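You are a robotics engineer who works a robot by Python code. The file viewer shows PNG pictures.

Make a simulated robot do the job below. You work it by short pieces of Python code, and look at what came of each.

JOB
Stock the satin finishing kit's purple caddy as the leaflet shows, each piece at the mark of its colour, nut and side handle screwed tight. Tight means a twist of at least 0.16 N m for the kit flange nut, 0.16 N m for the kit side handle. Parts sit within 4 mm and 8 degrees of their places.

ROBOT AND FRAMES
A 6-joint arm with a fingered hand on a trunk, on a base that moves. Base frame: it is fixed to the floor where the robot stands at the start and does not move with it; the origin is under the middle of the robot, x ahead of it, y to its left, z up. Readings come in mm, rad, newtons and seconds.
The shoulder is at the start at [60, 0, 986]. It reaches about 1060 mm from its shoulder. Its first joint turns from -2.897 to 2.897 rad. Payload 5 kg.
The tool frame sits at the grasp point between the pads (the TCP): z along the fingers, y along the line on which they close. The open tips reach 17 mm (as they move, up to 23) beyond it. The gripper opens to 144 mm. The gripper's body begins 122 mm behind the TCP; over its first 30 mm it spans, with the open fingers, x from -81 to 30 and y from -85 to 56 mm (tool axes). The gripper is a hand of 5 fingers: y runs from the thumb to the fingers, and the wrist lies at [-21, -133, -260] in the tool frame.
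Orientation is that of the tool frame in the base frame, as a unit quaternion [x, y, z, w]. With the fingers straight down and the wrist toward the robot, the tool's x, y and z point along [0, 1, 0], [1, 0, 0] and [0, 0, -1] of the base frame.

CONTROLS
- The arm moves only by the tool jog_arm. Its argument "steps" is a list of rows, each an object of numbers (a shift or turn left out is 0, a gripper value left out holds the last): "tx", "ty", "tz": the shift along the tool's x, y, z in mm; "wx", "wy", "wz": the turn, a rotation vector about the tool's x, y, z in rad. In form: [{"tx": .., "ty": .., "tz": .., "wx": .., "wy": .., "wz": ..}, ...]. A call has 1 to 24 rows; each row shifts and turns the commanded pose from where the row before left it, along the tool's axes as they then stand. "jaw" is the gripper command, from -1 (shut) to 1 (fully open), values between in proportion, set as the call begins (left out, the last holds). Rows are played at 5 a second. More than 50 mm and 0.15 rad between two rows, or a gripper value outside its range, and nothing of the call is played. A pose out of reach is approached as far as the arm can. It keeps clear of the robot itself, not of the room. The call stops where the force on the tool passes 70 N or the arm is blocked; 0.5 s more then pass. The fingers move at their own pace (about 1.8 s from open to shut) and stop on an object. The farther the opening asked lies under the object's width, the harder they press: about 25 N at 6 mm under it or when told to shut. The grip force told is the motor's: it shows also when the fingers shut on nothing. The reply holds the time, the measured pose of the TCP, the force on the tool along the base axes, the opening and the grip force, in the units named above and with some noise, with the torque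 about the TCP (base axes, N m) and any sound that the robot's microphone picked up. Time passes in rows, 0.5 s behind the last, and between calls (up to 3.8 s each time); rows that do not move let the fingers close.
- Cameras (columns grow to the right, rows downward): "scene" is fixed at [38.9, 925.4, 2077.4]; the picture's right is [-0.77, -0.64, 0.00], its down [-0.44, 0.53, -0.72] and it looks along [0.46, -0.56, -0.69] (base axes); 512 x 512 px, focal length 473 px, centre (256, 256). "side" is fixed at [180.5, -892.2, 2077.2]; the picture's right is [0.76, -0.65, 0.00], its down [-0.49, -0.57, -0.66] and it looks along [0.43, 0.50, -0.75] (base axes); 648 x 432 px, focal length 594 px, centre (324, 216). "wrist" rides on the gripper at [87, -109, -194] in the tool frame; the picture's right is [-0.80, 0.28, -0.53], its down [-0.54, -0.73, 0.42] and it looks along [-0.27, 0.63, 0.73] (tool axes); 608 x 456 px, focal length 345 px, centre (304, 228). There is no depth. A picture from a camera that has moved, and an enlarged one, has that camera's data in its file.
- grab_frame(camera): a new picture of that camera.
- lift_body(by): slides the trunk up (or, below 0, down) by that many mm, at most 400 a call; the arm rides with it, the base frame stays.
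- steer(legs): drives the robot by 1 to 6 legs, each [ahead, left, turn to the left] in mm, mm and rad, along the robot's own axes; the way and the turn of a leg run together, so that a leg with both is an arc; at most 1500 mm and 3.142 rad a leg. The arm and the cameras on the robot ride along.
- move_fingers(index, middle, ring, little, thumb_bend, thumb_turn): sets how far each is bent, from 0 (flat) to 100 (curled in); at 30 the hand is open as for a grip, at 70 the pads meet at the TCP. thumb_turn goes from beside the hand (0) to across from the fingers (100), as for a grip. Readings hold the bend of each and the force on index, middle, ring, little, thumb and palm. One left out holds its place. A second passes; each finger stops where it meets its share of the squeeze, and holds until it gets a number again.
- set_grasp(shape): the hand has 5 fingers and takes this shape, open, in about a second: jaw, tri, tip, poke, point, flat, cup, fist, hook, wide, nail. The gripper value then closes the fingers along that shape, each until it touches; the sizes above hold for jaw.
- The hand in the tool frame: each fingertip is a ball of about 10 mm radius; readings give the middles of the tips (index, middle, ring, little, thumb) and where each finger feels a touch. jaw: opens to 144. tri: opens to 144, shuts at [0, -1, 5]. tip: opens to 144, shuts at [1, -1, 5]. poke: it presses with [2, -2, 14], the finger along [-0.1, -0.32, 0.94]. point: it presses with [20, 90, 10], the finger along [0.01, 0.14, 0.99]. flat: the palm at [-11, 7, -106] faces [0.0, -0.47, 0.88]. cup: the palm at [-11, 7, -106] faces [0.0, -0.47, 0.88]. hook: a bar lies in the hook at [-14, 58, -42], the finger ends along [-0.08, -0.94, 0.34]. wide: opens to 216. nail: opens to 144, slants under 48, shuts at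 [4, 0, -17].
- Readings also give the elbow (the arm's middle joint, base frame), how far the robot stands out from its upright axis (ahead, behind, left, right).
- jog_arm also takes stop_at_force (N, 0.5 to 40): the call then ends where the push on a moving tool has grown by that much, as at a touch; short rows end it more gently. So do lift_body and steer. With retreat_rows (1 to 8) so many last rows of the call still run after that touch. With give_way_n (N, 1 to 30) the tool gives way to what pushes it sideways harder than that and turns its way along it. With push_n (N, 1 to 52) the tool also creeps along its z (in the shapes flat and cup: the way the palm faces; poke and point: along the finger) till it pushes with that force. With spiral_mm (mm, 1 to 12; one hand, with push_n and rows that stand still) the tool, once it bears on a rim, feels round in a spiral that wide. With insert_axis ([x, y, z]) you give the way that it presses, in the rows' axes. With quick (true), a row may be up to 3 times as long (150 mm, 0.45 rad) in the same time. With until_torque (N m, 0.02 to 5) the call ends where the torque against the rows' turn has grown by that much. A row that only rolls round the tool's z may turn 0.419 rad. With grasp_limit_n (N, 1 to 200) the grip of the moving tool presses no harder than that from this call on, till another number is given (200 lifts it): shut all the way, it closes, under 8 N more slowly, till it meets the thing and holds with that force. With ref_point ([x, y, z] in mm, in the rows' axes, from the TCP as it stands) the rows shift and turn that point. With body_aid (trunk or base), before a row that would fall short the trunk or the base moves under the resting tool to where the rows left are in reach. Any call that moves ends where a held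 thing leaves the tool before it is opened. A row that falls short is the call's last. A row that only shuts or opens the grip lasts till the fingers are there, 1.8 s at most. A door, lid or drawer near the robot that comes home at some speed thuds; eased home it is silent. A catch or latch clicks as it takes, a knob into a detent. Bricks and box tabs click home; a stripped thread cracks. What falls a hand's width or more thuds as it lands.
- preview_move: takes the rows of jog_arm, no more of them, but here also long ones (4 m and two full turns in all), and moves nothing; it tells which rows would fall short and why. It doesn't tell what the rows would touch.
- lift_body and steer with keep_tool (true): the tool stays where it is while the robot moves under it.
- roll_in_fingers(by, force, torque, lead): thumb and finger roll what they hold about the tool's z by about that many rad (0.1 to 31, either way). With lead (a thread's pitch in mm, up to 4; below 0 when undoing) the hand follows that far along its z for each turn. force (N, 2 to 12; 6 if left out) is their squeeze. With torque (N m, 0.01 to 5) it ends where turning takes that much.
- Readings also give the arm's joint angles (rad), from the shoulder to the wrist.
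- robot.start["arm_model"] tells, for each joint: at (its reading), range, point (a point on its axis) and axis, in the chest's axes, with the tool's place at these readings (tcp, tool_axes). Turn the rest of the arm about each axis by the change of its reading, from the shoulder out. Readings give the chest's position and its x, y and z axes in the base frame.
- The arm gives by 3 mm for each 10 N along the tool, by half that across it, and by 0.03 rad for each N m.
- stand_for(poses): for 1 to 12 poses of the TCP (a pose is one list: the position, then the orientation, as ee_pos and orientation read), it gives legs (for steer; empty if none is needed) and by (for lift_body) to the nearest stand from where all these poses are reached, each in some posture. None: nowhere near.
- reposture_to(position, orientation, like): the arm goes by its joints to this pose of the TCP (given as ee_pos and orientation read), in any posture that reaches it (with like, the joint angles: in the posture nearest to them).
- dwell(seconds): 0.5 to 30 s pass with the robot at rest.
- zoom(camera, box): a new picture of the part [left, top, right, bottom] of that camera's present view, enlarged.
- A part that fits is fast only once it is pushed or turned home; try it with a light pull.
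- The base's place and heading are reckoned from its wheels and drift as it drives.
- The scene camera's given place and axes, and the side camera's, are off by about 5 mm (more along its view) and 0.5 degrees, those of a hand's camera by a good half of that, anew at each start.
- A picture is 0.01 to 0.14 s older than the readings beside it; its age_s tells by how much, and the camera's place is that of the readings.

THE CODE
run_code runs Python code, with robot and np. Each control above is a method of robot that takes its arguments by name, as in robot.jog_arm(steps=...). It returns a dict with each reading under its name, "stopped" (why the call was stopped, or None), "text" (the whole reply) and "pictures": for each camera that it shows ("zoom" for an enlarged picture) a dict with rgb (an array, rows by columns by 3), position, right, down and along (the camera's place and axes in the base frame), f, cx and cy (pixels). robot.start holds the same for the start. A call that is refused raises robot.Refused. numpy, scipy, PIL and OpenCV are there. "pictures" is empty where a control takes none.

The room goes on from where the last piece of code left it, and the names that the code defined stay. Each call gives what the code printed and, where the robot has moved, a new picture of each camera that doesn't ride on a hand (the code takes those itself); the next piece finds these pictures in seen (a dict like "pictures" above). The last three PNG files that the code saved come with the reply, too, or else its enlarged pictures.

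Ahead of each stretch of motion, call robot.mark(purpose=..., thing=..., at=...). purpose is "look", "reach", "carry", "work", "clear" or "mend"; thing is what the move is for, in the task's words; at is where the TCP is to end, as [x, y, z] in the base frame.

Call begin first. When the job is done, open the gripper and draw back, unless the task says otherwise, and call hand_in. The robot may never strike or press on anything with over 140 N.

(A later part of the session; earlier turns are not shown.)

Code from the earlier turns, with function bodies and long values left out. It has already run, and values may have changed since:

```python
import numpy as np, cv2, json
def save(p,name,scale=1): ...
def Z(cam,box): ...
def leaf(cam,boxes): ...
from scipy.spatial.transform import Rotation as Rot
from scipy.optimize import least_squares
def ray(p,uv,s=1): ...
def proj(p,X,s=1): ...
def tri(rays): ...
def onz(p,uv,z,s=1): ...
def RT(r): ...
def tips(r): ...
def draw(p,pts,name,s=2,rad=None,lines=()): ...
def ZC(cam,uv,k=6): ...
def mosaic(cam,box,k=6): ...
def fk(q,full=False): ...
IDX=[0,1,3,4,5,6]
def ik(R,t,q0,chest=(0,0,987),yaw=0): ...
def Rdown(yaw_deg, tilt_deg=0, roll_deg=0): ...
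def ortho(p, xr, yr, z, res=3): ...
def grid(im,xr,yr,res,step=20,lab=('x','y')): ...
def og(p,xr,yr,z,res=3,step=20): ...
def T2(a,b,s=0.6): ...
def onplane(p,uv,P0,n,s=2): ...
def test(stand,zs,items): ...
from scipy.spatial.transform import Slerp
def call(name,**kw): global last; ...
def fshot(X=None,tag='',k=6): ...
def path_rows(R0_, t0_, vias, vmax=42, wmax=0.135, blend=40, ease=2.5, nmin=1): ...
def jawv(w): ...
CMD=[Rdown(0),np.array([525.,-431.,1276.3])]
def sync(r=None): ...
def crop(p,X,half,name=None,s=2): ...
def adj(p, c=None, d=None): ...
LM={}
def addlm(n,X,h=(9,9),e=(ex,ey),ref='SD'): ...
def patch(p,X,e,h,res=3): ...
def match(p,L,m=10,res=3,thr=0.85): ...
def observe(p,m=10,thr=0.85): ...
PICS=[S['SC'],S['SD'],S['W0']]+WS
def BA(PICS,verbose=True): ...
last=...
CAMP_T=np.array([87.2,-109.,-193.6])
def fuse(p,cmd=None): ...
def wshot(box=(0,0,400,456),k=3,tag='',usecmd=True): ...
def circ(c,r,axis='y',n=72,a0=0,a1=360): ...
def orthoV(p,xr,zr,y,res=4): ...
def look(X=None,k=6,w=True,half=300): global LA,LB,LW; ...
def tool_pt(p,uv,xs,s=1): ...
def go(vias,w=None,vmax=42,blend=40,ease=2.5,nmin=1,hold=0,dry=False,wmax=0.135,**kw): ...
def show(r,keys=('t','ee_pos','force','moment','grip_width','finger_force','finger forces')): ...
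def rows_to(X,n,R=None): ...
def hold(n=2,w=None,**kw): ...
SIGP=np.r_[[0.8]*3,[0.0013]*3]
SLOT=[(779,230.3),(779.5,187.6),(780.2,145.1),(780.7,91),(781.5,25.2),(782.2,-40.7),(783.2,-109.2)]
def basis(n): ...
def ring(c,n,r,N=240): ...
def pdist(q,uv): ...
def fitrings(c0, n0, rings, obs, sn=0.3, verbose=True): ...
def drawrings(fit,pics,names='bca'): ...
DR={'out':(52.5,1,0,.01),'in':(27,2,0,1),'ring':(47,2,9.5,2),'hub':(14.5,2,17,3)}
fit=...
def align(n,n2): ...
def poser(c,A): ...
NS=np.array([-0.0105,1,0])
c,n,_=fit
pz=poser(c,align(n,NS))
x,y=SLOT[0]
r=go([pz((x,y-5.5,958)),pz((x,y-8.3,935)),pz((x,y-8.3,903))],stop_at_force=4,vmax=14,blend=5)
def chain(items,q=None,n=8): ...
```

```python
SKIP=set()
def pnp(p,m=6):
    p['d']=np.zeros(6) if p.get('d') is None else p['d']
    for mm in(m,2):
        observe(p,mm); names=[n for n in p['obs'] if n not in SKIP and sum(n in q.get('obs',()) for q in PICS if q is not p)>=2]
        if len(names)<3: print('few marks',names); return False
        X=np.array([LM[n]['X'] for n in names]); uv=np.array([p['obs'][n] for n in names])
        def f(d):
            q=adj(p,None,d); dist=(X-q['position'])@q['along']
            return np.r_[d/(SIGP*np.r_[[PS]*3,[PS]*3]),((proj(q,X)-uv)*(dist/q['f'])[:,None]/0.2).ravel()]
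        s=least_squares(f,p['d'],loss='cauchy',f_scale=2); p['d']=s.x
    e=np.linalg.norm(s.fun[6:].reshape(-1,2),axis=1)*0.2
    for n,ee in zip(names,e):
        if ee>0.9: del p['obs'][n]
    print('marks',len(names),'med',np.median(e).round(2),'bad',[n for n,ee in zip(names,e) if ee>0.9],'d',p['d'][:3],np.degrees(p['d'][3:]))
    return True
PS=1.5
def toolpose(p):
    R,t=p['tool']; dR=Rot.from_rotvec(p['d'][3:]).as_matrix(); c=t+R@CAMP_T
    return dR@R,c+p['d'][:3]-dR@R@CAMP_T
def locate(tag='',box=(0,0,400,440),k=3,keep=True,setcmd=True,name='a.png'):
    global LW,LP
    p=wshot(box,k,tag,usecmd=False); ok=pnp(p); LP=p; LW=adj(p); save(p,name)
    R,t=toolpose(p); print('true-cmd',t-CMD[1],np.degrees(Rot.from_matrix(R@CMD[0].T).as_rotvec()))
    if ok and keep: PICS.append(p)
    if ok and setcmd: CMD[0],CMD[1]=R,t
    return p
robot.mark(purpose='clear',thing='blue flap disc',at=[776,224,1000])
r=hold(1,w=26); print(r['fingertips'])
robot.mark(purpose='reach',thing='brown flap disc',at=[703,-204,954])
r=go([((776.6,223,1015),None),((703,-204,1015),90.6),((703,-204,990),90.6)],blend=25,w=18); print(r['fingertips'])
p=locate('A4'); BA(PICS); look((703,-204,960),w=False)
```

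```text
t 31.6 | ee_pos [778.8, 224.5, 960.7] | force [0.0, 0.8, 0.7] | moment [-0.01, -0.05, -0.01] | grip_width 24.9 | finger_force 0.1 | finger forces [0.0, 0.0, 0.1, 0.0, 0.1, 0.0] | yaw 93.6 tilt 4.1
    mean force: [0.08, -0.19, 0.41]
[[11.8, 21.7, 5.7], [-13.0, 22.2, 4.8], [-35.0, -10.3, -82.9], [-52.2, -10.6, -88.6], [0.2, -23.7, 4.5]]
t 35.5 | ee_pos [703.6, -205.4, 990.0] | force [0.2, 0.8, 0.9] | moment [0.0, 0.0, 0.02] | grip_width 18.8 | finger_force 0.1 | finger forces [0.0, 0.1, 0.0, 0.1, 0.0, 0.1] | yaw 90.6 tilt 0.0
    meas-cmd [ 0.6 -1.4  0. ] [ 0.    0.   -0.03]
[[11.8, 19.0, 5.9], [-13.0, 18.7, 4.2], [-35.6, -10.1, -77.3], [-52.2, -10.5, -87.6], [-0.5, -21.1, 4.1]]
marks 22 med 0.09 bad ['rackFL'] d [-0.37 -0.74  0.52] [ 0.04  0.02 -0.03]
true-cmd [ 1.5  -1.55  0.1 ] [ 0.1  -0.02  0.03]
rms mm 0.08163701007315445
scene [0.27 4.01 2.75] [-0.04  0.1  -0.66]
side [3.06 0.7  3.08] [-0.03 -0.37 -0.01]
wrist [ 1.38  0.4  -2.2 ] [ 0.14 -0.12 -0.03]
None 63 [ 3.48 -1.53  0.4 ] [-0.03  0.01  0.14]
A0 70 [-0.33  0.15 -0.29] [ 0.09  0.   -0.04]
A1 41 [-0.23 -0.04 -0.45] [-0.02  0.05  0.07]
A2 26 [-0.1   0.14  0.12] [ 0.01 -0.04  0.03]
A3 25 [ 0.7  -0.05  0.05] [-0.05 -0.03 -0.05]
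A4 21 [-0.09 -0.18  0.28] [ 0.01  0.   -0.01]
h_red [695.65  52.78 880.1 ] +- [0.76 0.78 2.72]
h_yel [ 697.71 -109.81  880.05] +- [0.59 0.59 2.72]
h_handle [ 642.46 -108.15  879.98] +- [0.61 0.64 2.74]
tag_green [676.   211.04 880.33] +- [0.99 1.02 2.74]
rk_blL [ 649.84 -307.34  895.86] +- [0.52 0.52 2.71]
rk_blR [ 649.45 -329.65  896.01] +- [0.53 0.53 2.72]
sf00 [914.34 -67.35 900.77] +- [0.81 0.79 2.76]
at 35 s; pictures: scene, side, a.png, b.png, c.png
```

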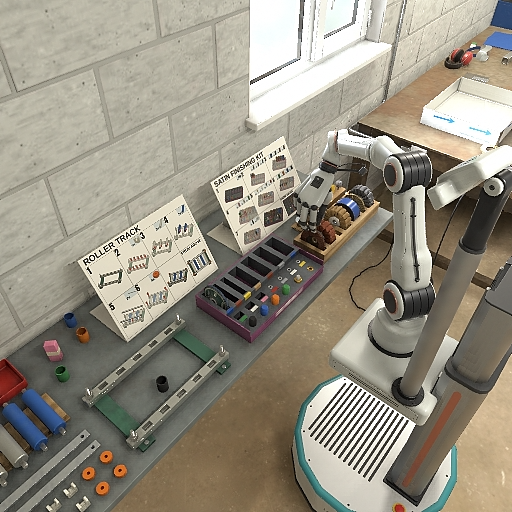

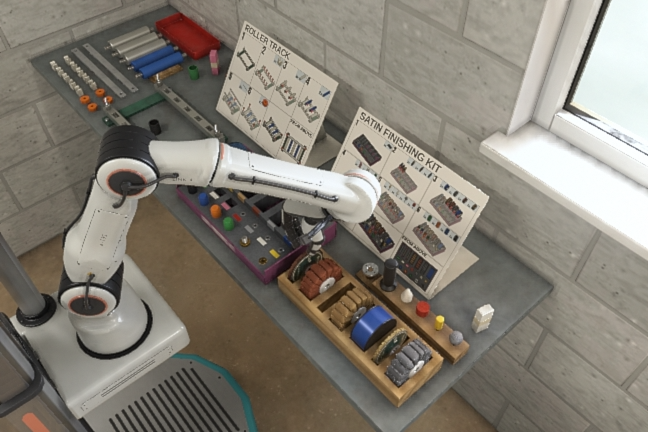

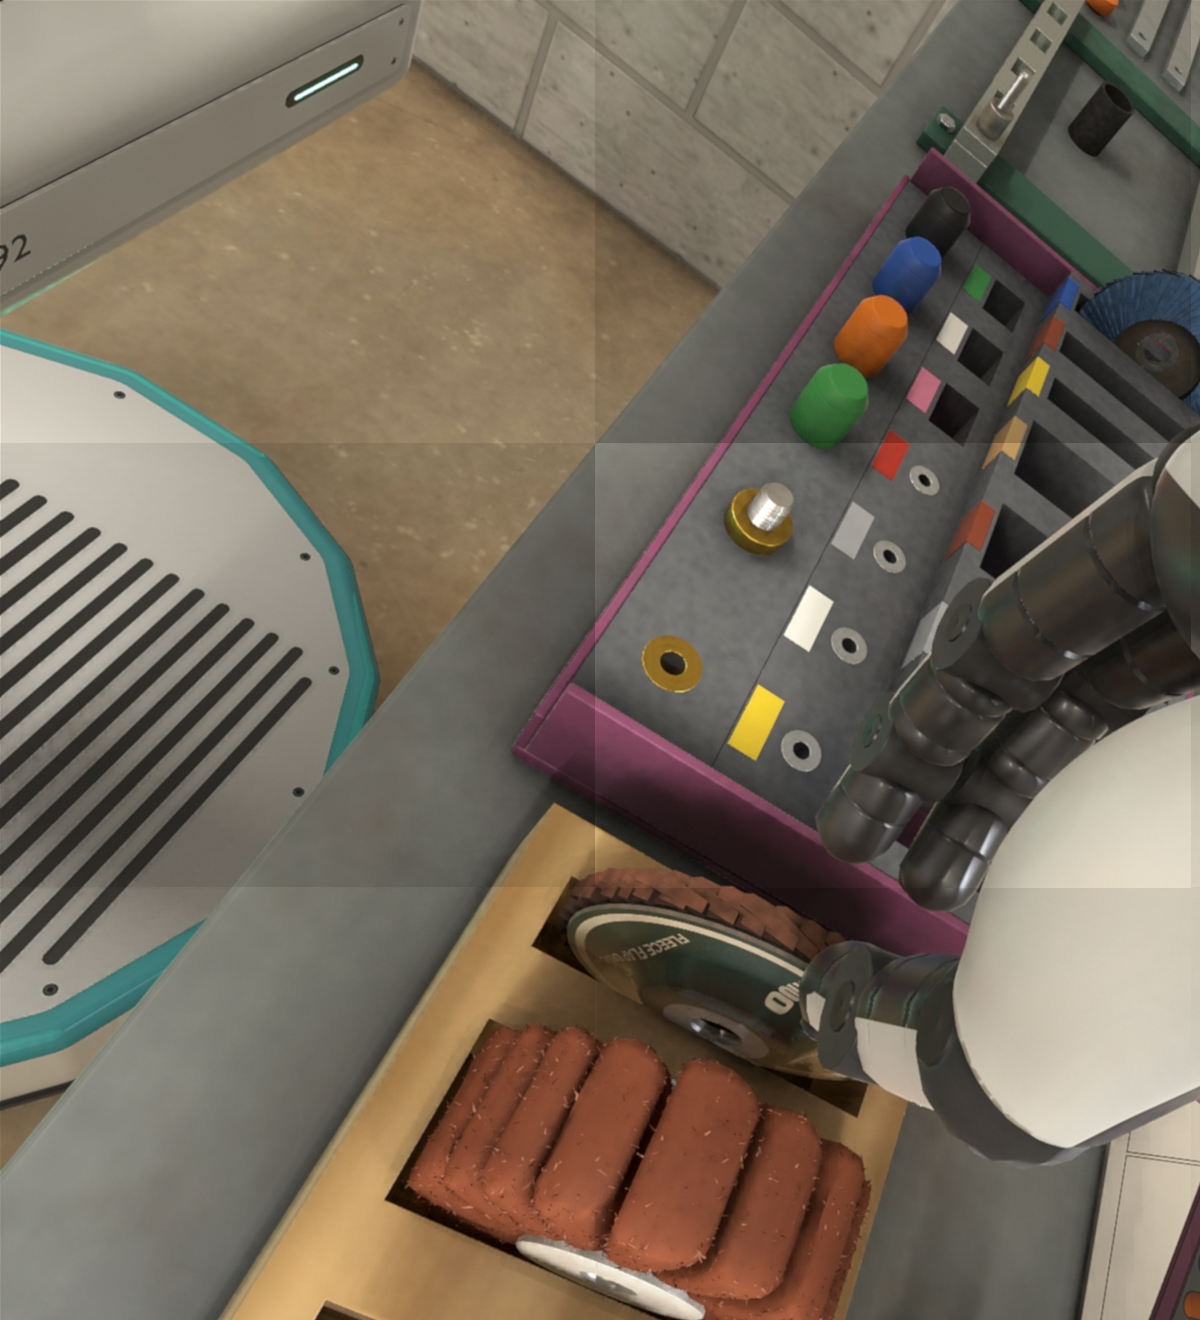

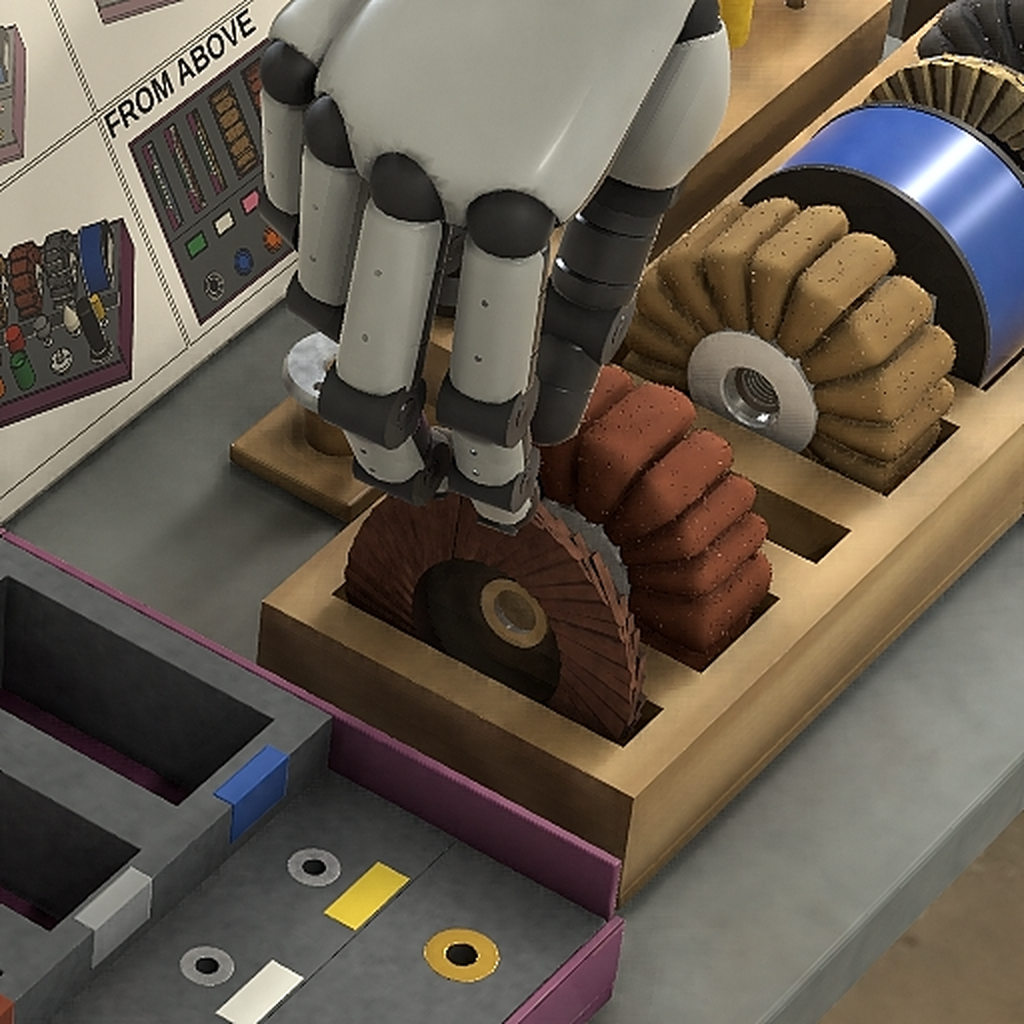

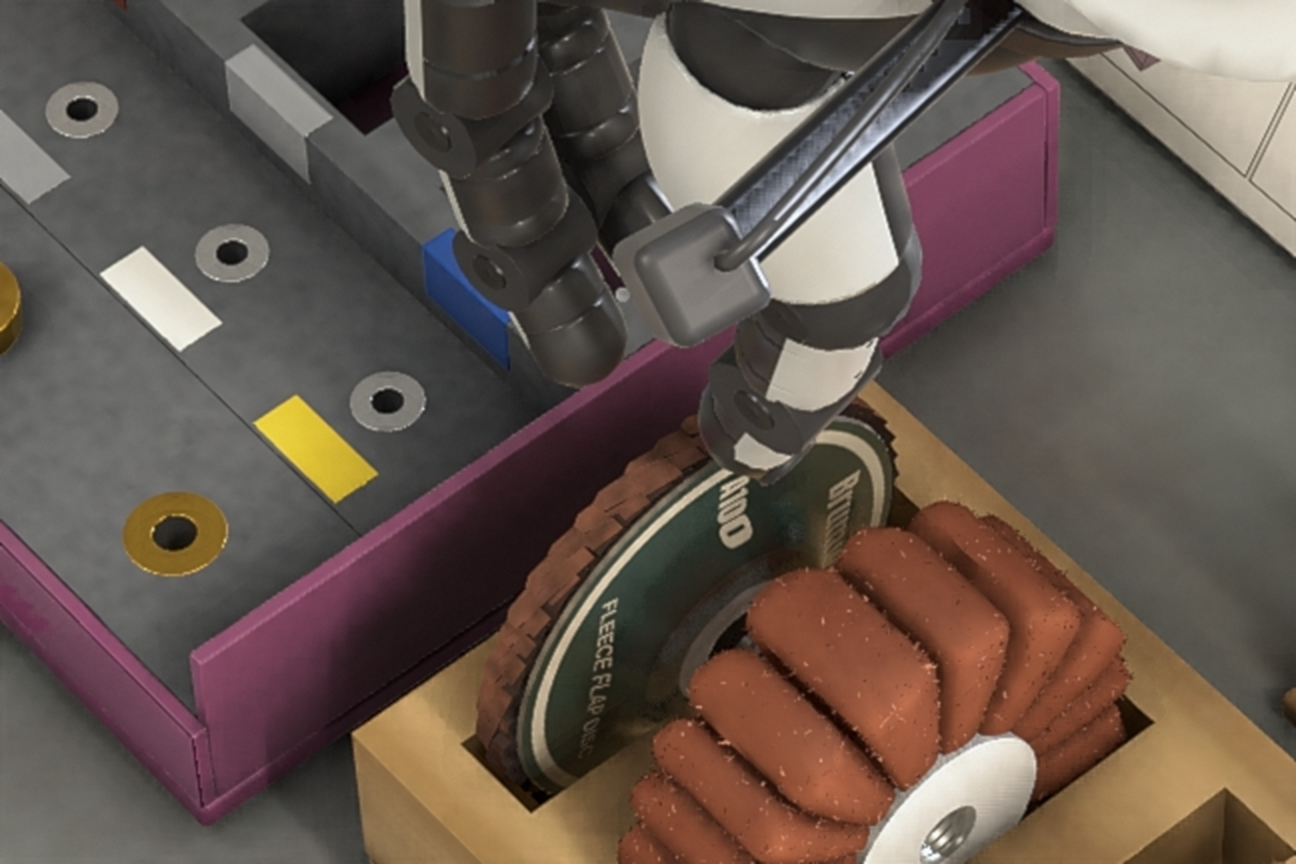

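```python
CMD[0],CMD[1]=toolpose(LP)
r=go([((702.5,-204.5,972),90.6),((702.5,-204.5,963),90.6),((702.5,-201.5,954.5),90.6)],stop_at_force=6,blend=3,vmax=12,ease=1.5); print(r['fingertips'])
if not r['stopped']:
    r=hold(2,w=0); print(r['fingertips'])
```

```text
t 37.3 | ee_pos [701.7, -199.7, 955.7] | force [0.7, 0.1, -0.6] | moment [-0.05, -0.01, 0.01] | grip_width 18.8 | finger_force 0.1 | finger forces [0.0, 0.1, 0.1, 0.0, 0.1, 0.1] | yaw 90.6 tilt 0.1
    meas-cmd [-0.8  1.8  1.2] [ 0.11  0.   -0.03]
[[11.8, 19.0, 5.9], [-13.0, 18.7, 4.2], [-35.6, -10.1, -77.3], [-52.2, -10.5, -87.6], [-0.5, -21.1, 4.1]]
t 38.6 | ee_pos [701.8, -199.6, 956.1] | force [-0.2, -0.9, 1.7] | moment [0.04, 0.07, -0.04] | grip_width 4.4 | finger_force 25.0 | finger forces [13.8, 9.1, 0.1, 0.1, 23.4, 0.0] | yaw 90.5 tilt 0.2
    mean force: [0.01, 0.12, 0.47] / touch: [[13.2, 3.0, 6.2], [-11.6, 2.5, 5.0], -, -, [-0.5, -8.3, 4.1]]
[[13.3, 9.8, 5.4], [-12.2, 11.6, 5.1], [-35.6, -10.1, -84.3], [-51.6, -9.6, -94.0], [0.2, -16.4, 4.3]]
at 39 s; pictures: scene, side
```

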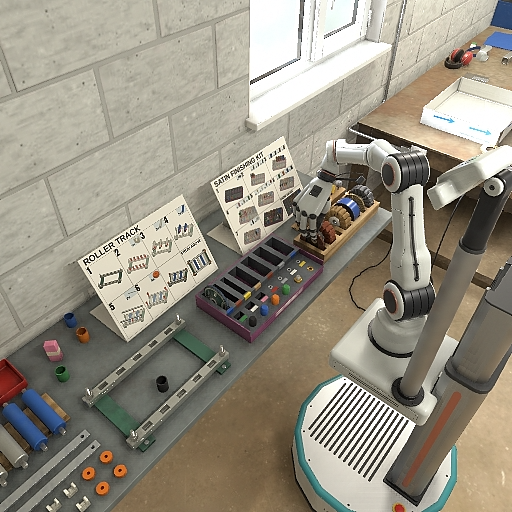

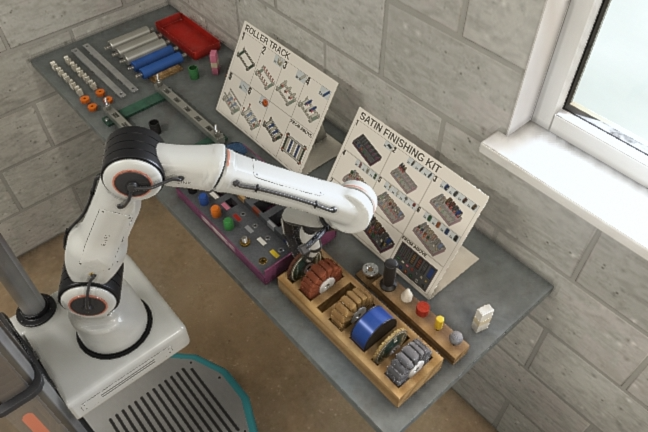

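```python
robot.mark(purpose='carry',thing='brown flap disc',at=[778.7,184,955])
r=go([((702.5,-201.5,1018),90.6)],vmax=20,ease=1.5)
if not r['stopped']:
    r=go([((712,-160,1050),72),((745,10,1075),0),((776,170,1066),-76),((778.7,184,1018),-89.4)],wmax=0.149,vmax=48,ease=1.6,blend=30); print(r['fingertips'])
    p=locate('A5'); look((779,187,960))
```

```text
t 40.1 | ee_pos [702.1, -201.7, 1017.4] | force [-0.3, 0.1, -1.1] | moment [0.02, 0.0, -0.02] | grip_width 4.1 | finger_force 24.7 | finger forces [12.8, 10.9, 0.1, 0.1, 23.4, 0.0] | yaw 90.6 tilt 0.4
    touch: [[13.5, 3.7, 6.3], [-12.4, 4.6, 4.5], -, -, [-0.1, -8.4, 4.9]]
    meas-cmd [-0.4 -0.2 -0.6] [-0.12  0.34 -0.03]
t 46.0 | ee_pos [778.5, 183.4, 1017.6] | force [-0.1, 0.0, -1.1] | moment [-0.01, 0.0, 0.0] | grip_width 3.0 | finger_force 25.0 | finger forces [14.3, 9.3, 0.1, 0.0, 23.5, 0.1] | yaw -89.2 tilt 0.3
    touch: [[11.7, 2.3, 5.1], [-12.0, 4.8, 4.6], -, -, [0.8, -7.2, 5.3]]
    meas-cmd [-0.2 -0.6 -0.4] [-0.23  0.11  0.2 ]
[[13.3, 9.3, 6.0], [-11.4, 10.4, 6.2], [-35.7, -6.2, -92.8], [-52.0, -7.4, -99.4], [0.2, -16.4, 4.3]]
marks 34 med 0.17 bad [] d [ 0.3   0.63 -0.53] [ 0.08  0.05 -0.02]
true-cmd [ 1.45  0.64 -0.91] [-0.26  0.22  0.19]
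at 46 s; pictures: scene, side, b.png, c.png, a.png
```

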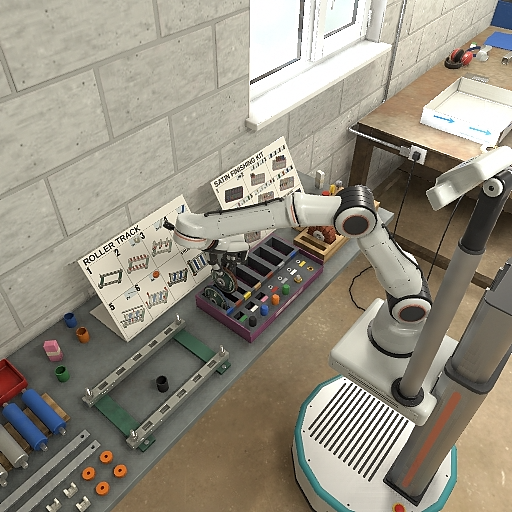

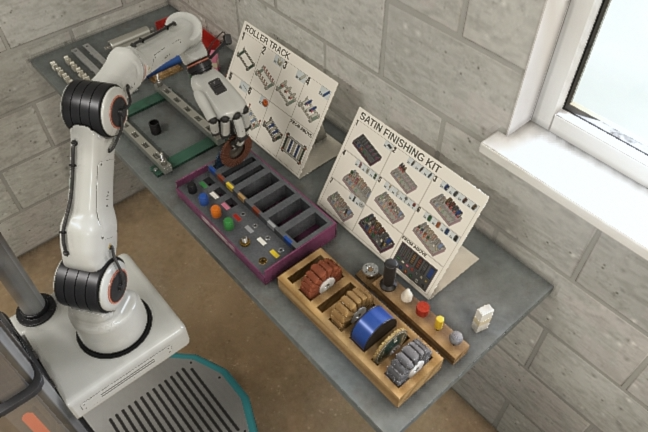

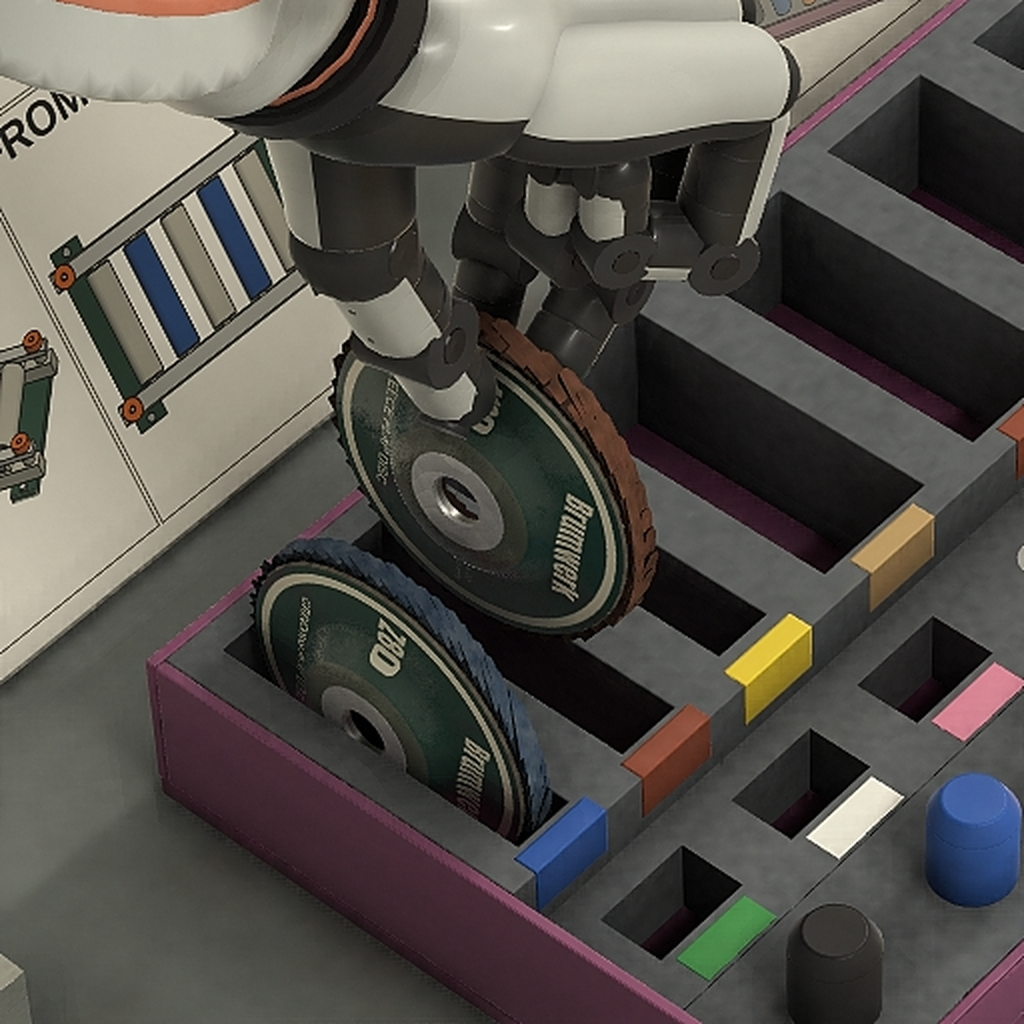

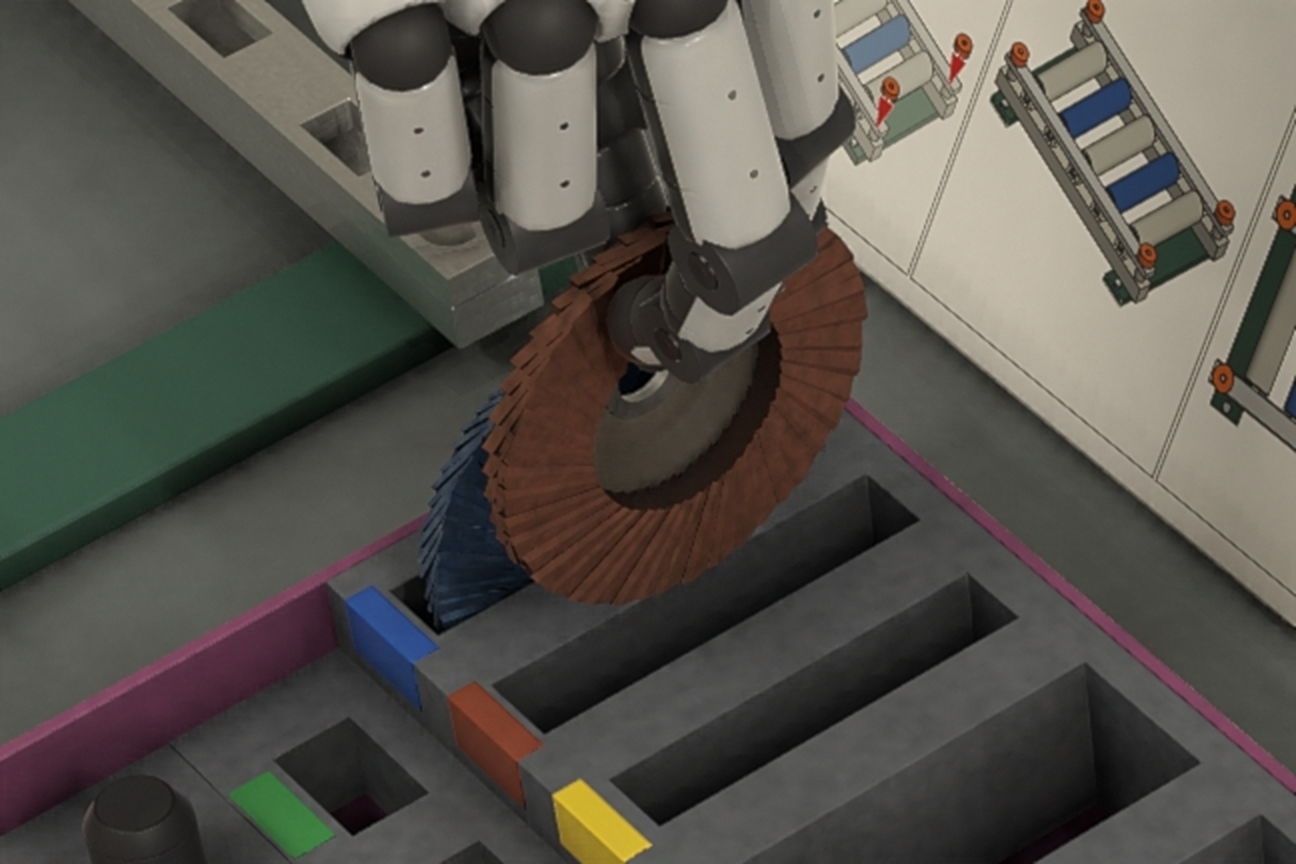

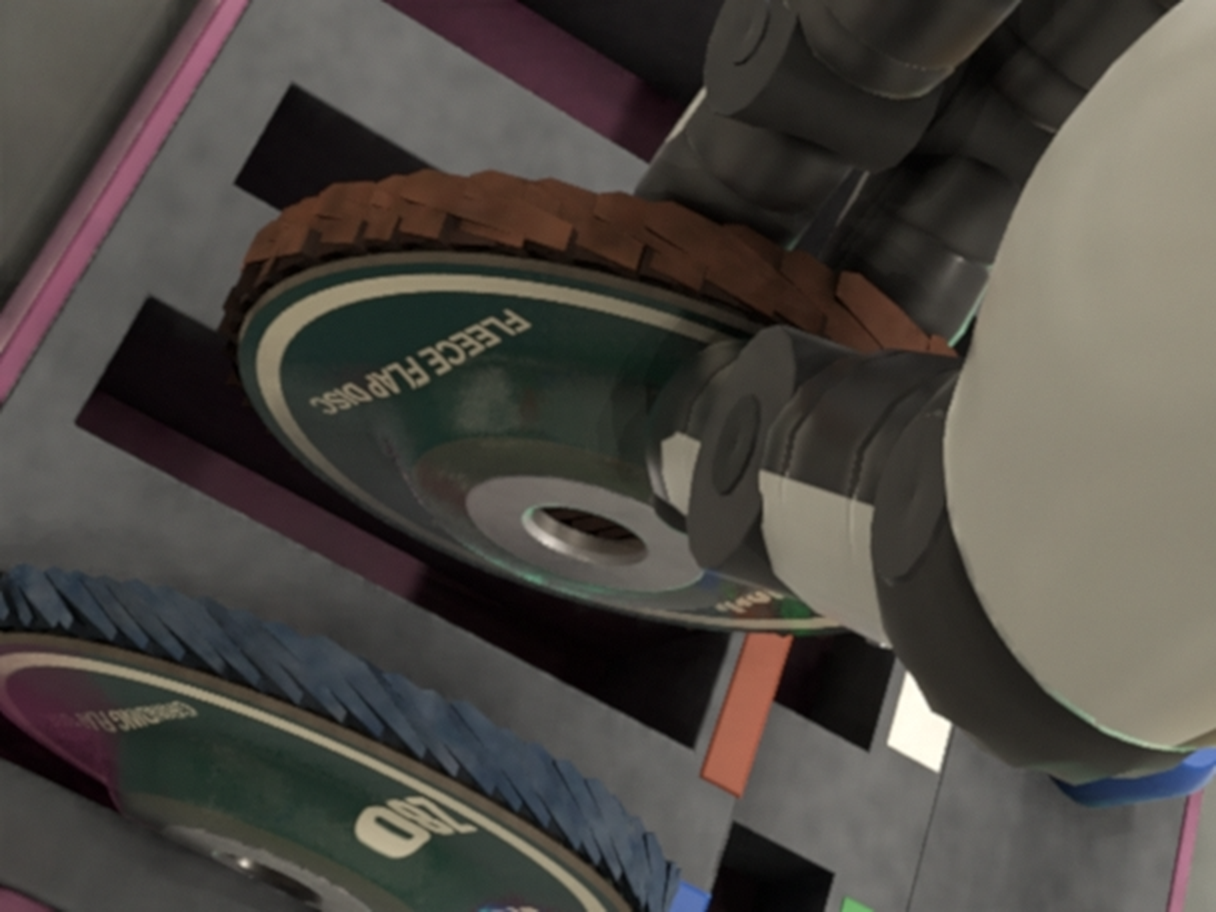

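```python
DR={'out':(52.5,1,0,.01),'in':(27.5,2,0,1),'ring':(48.3,1,7.5,2),'hub':(16,1,18.5,2)}
fit=fitrings((779,181,968),(0,1,0),DR,[
 (LB,2,'out',[(867,305),(855,385),(820,450),(760,523),(690,583),(610,604),(545,590),(505,520),(503,440),(540,355),(850,250),(600,288)]),
 (LB,2,'in',[(781,360),(760,430),(700,492),(645,508),(605,490),(595,450)]),
 (LA,2,'ring',[(624,555),(610,605),(560,622),(480,600),(400,535),(350,455),(341,400),(358,365),(560,402),(605,480)]),
 (LA,2,'hub',[(412,480),(432,453),(470,465),(504,522),(485,550),(440,531)]),
 (LW,2,'ring',[(256,370),(300,296),(420,275),(560,287),(700,325),(300,457),(400,525),(730,625)]),
 (LW,2,'hub',[(467,510),(520,477),(600,486),(540,567),(650,590),(695,580)])])
drawrings(fit,[LA,LB,LW]); print(CMD[1])
print({n:LM[n]['X'].round(1).tolist() for n in LM if n[:4]=='ttag'})
```

```text
centre [779.99 184.28 967.18] normal [-0.089, 0.995, 0.037] {'out': [53.4, 0.0], 'in': [27.4, -0.8], 'ring': [47.6, 8.4], 'hub': [15.9, 17.6]} rms 0.6717768070781571
[ 780.15  184.64 1017.09]
{'ttag0': [722.1, 231.6, 902.1], 'ttag1': [722.3, 189.0, 902.0], 'ttag2': [722.4, 145.7, 902.4], 'ttag3': [722.3, 91.4, 902.3], 'ttag4': [722.3, 25.1, 902.2], 'ttag5': [723.1, -40.8, 902.4], 'ttag6': [723.9, -109.0, 902.2]}
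at 46 s; pictures: b.png, c.png, a.png
```

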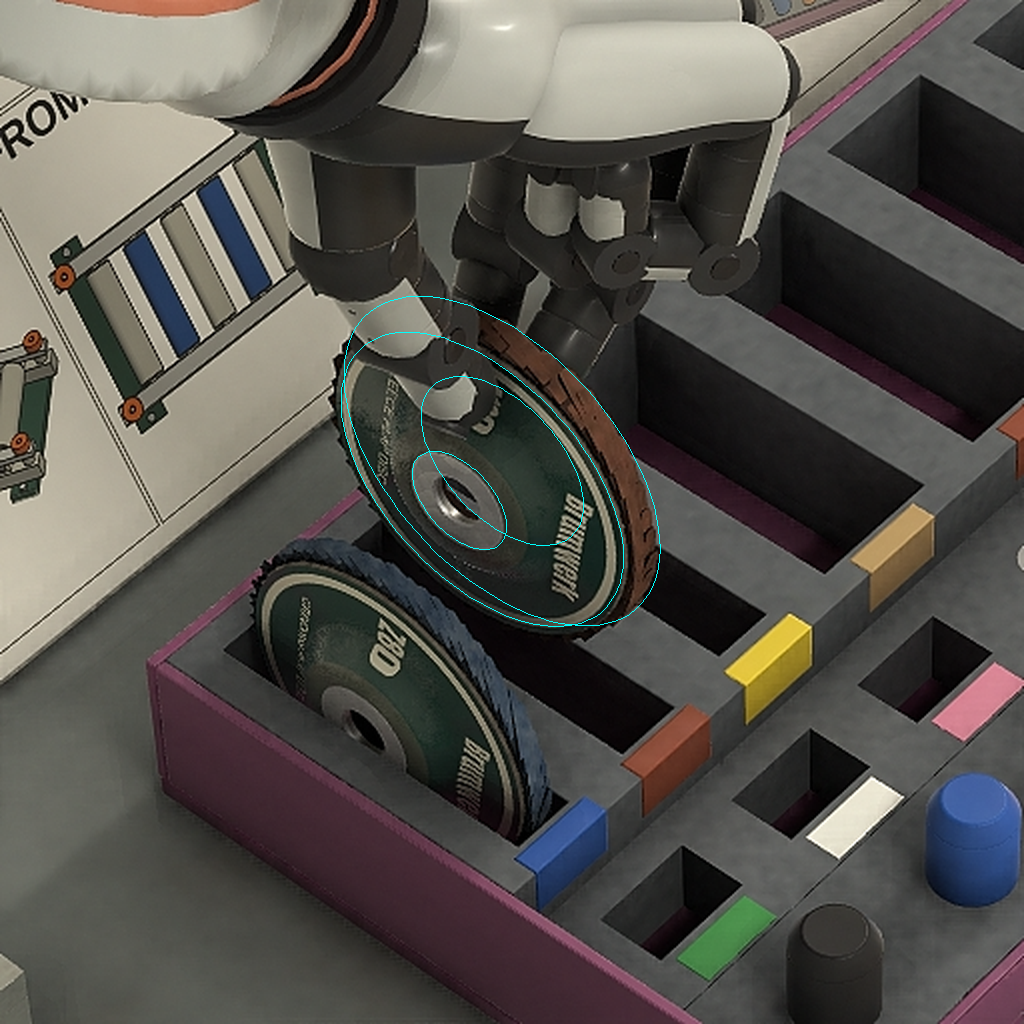

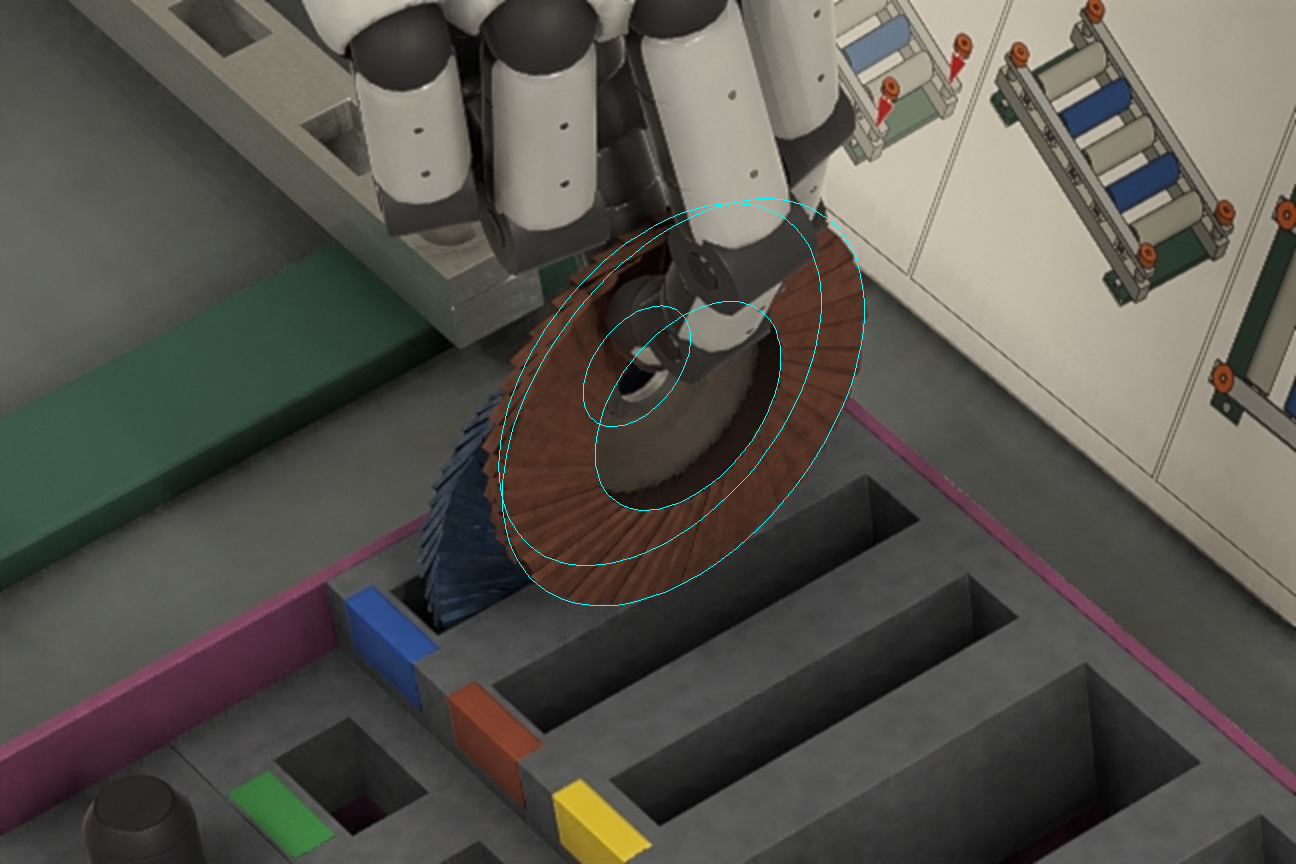

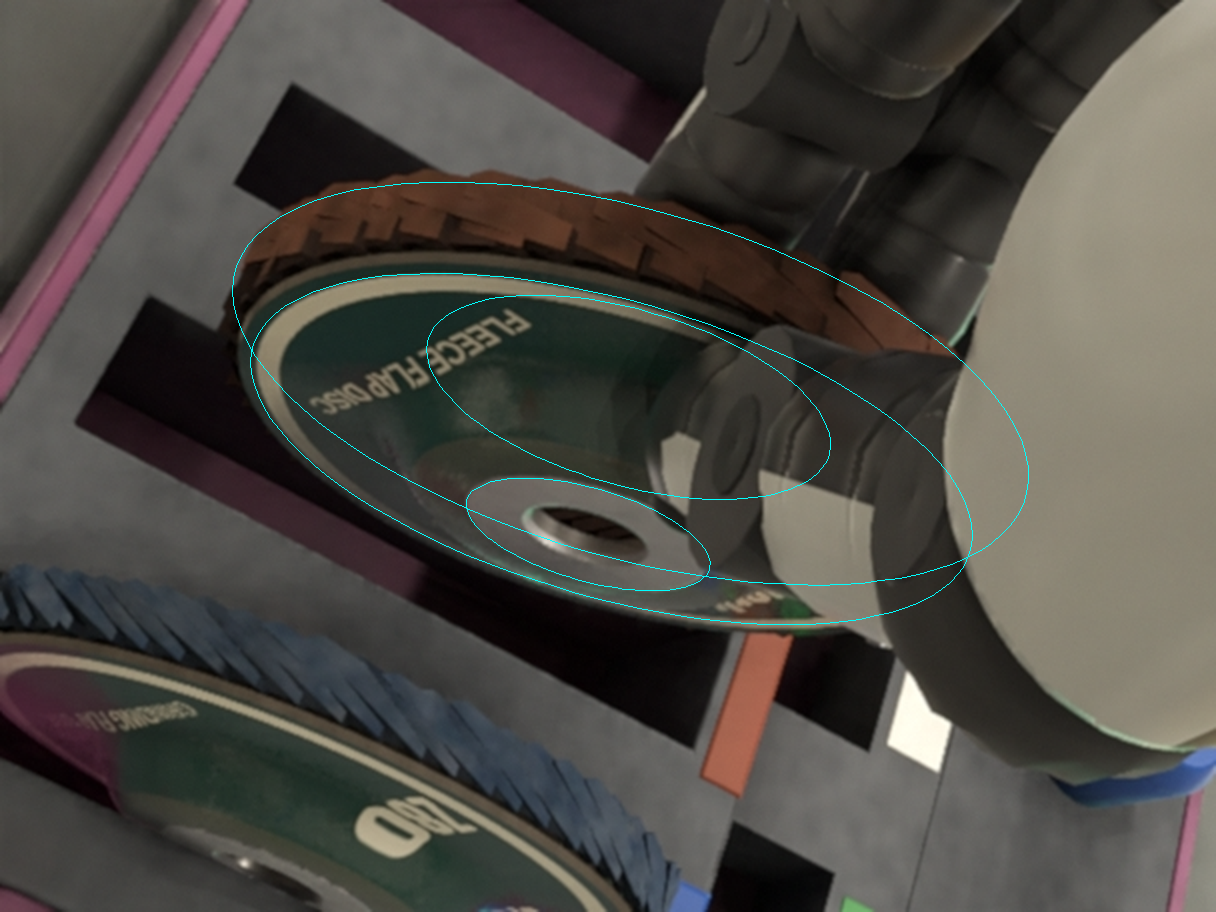

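```python
def look(X=None,k=6,w=True,kw=3):
    X=CMD[1] if X is None else np.array(X,float)
    a,b=fshot(X,k=k); save(a,'b.png',2); save(b,'c.png',2)
    global LA,LB,LW
    LA,LB=adj(a),adj(b)
    if w:
        p=robot.grab_frame(camera='wrist')['pictures']['wrist']
        p=ZC('wrist',proj(p,X),kw); p['r']={k_:v for k_,v in last.items() if k_!='pictures'}
        if LP['r']['t']==last['t']:
            for k_ in('position','right','down','along','tool','d'): p[k_]=LP[k_]
        else: fuse(p,CMD[1].copy())
        LW=adj(p); save(p,'a.png',2)
SLOT=[(x-0.5,y+0.5) for x,y in SLOT]
c,n,_=fit; pz=poser(c,align(n,NS)); x,y=SLOT[1]
r=go([pz((x,y-6.5,958)),pz((x,y-9.2,935)),pz((x,y-9.2,902))],stop_at_force=4,vmax=14,blend=5); print(r['fingertips'])
look((779,187,930))
```

```text
t 49.3 | ee_pos [776.7, 180.1, 956.9] | force [1.1, -0.4, 0.8] | moment [0.03, -0.04, -0.01] | grip_width 3.0 | finger_force 24.9 | finger forces [15.7, 8.6, 0.0, 0.1, 24.6, 0.0] | yaw -94.1 tilt 2.3
    touch: [[13.3, 2.8, 5.0], [-13.6, 4.1, 5.3], -, -, [0.5, -8.2, 4.8]] / stopped in row 7: the force on the tool changed by as much as was asked; the commanded pose now lies on the row's line, as far along as the tool got
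    cmd [779.24 181.09 956.91]
[[13.3, 9.3, 6.0], [-12.8, 10.9, 6.4], [-35.7, -6.2, -92.8], [-52.0, -7.4, -99.4], [0.2, -16.4, 4.3]]
at 49 s; pictures: scene, side, b.png, c.png, a.png
```

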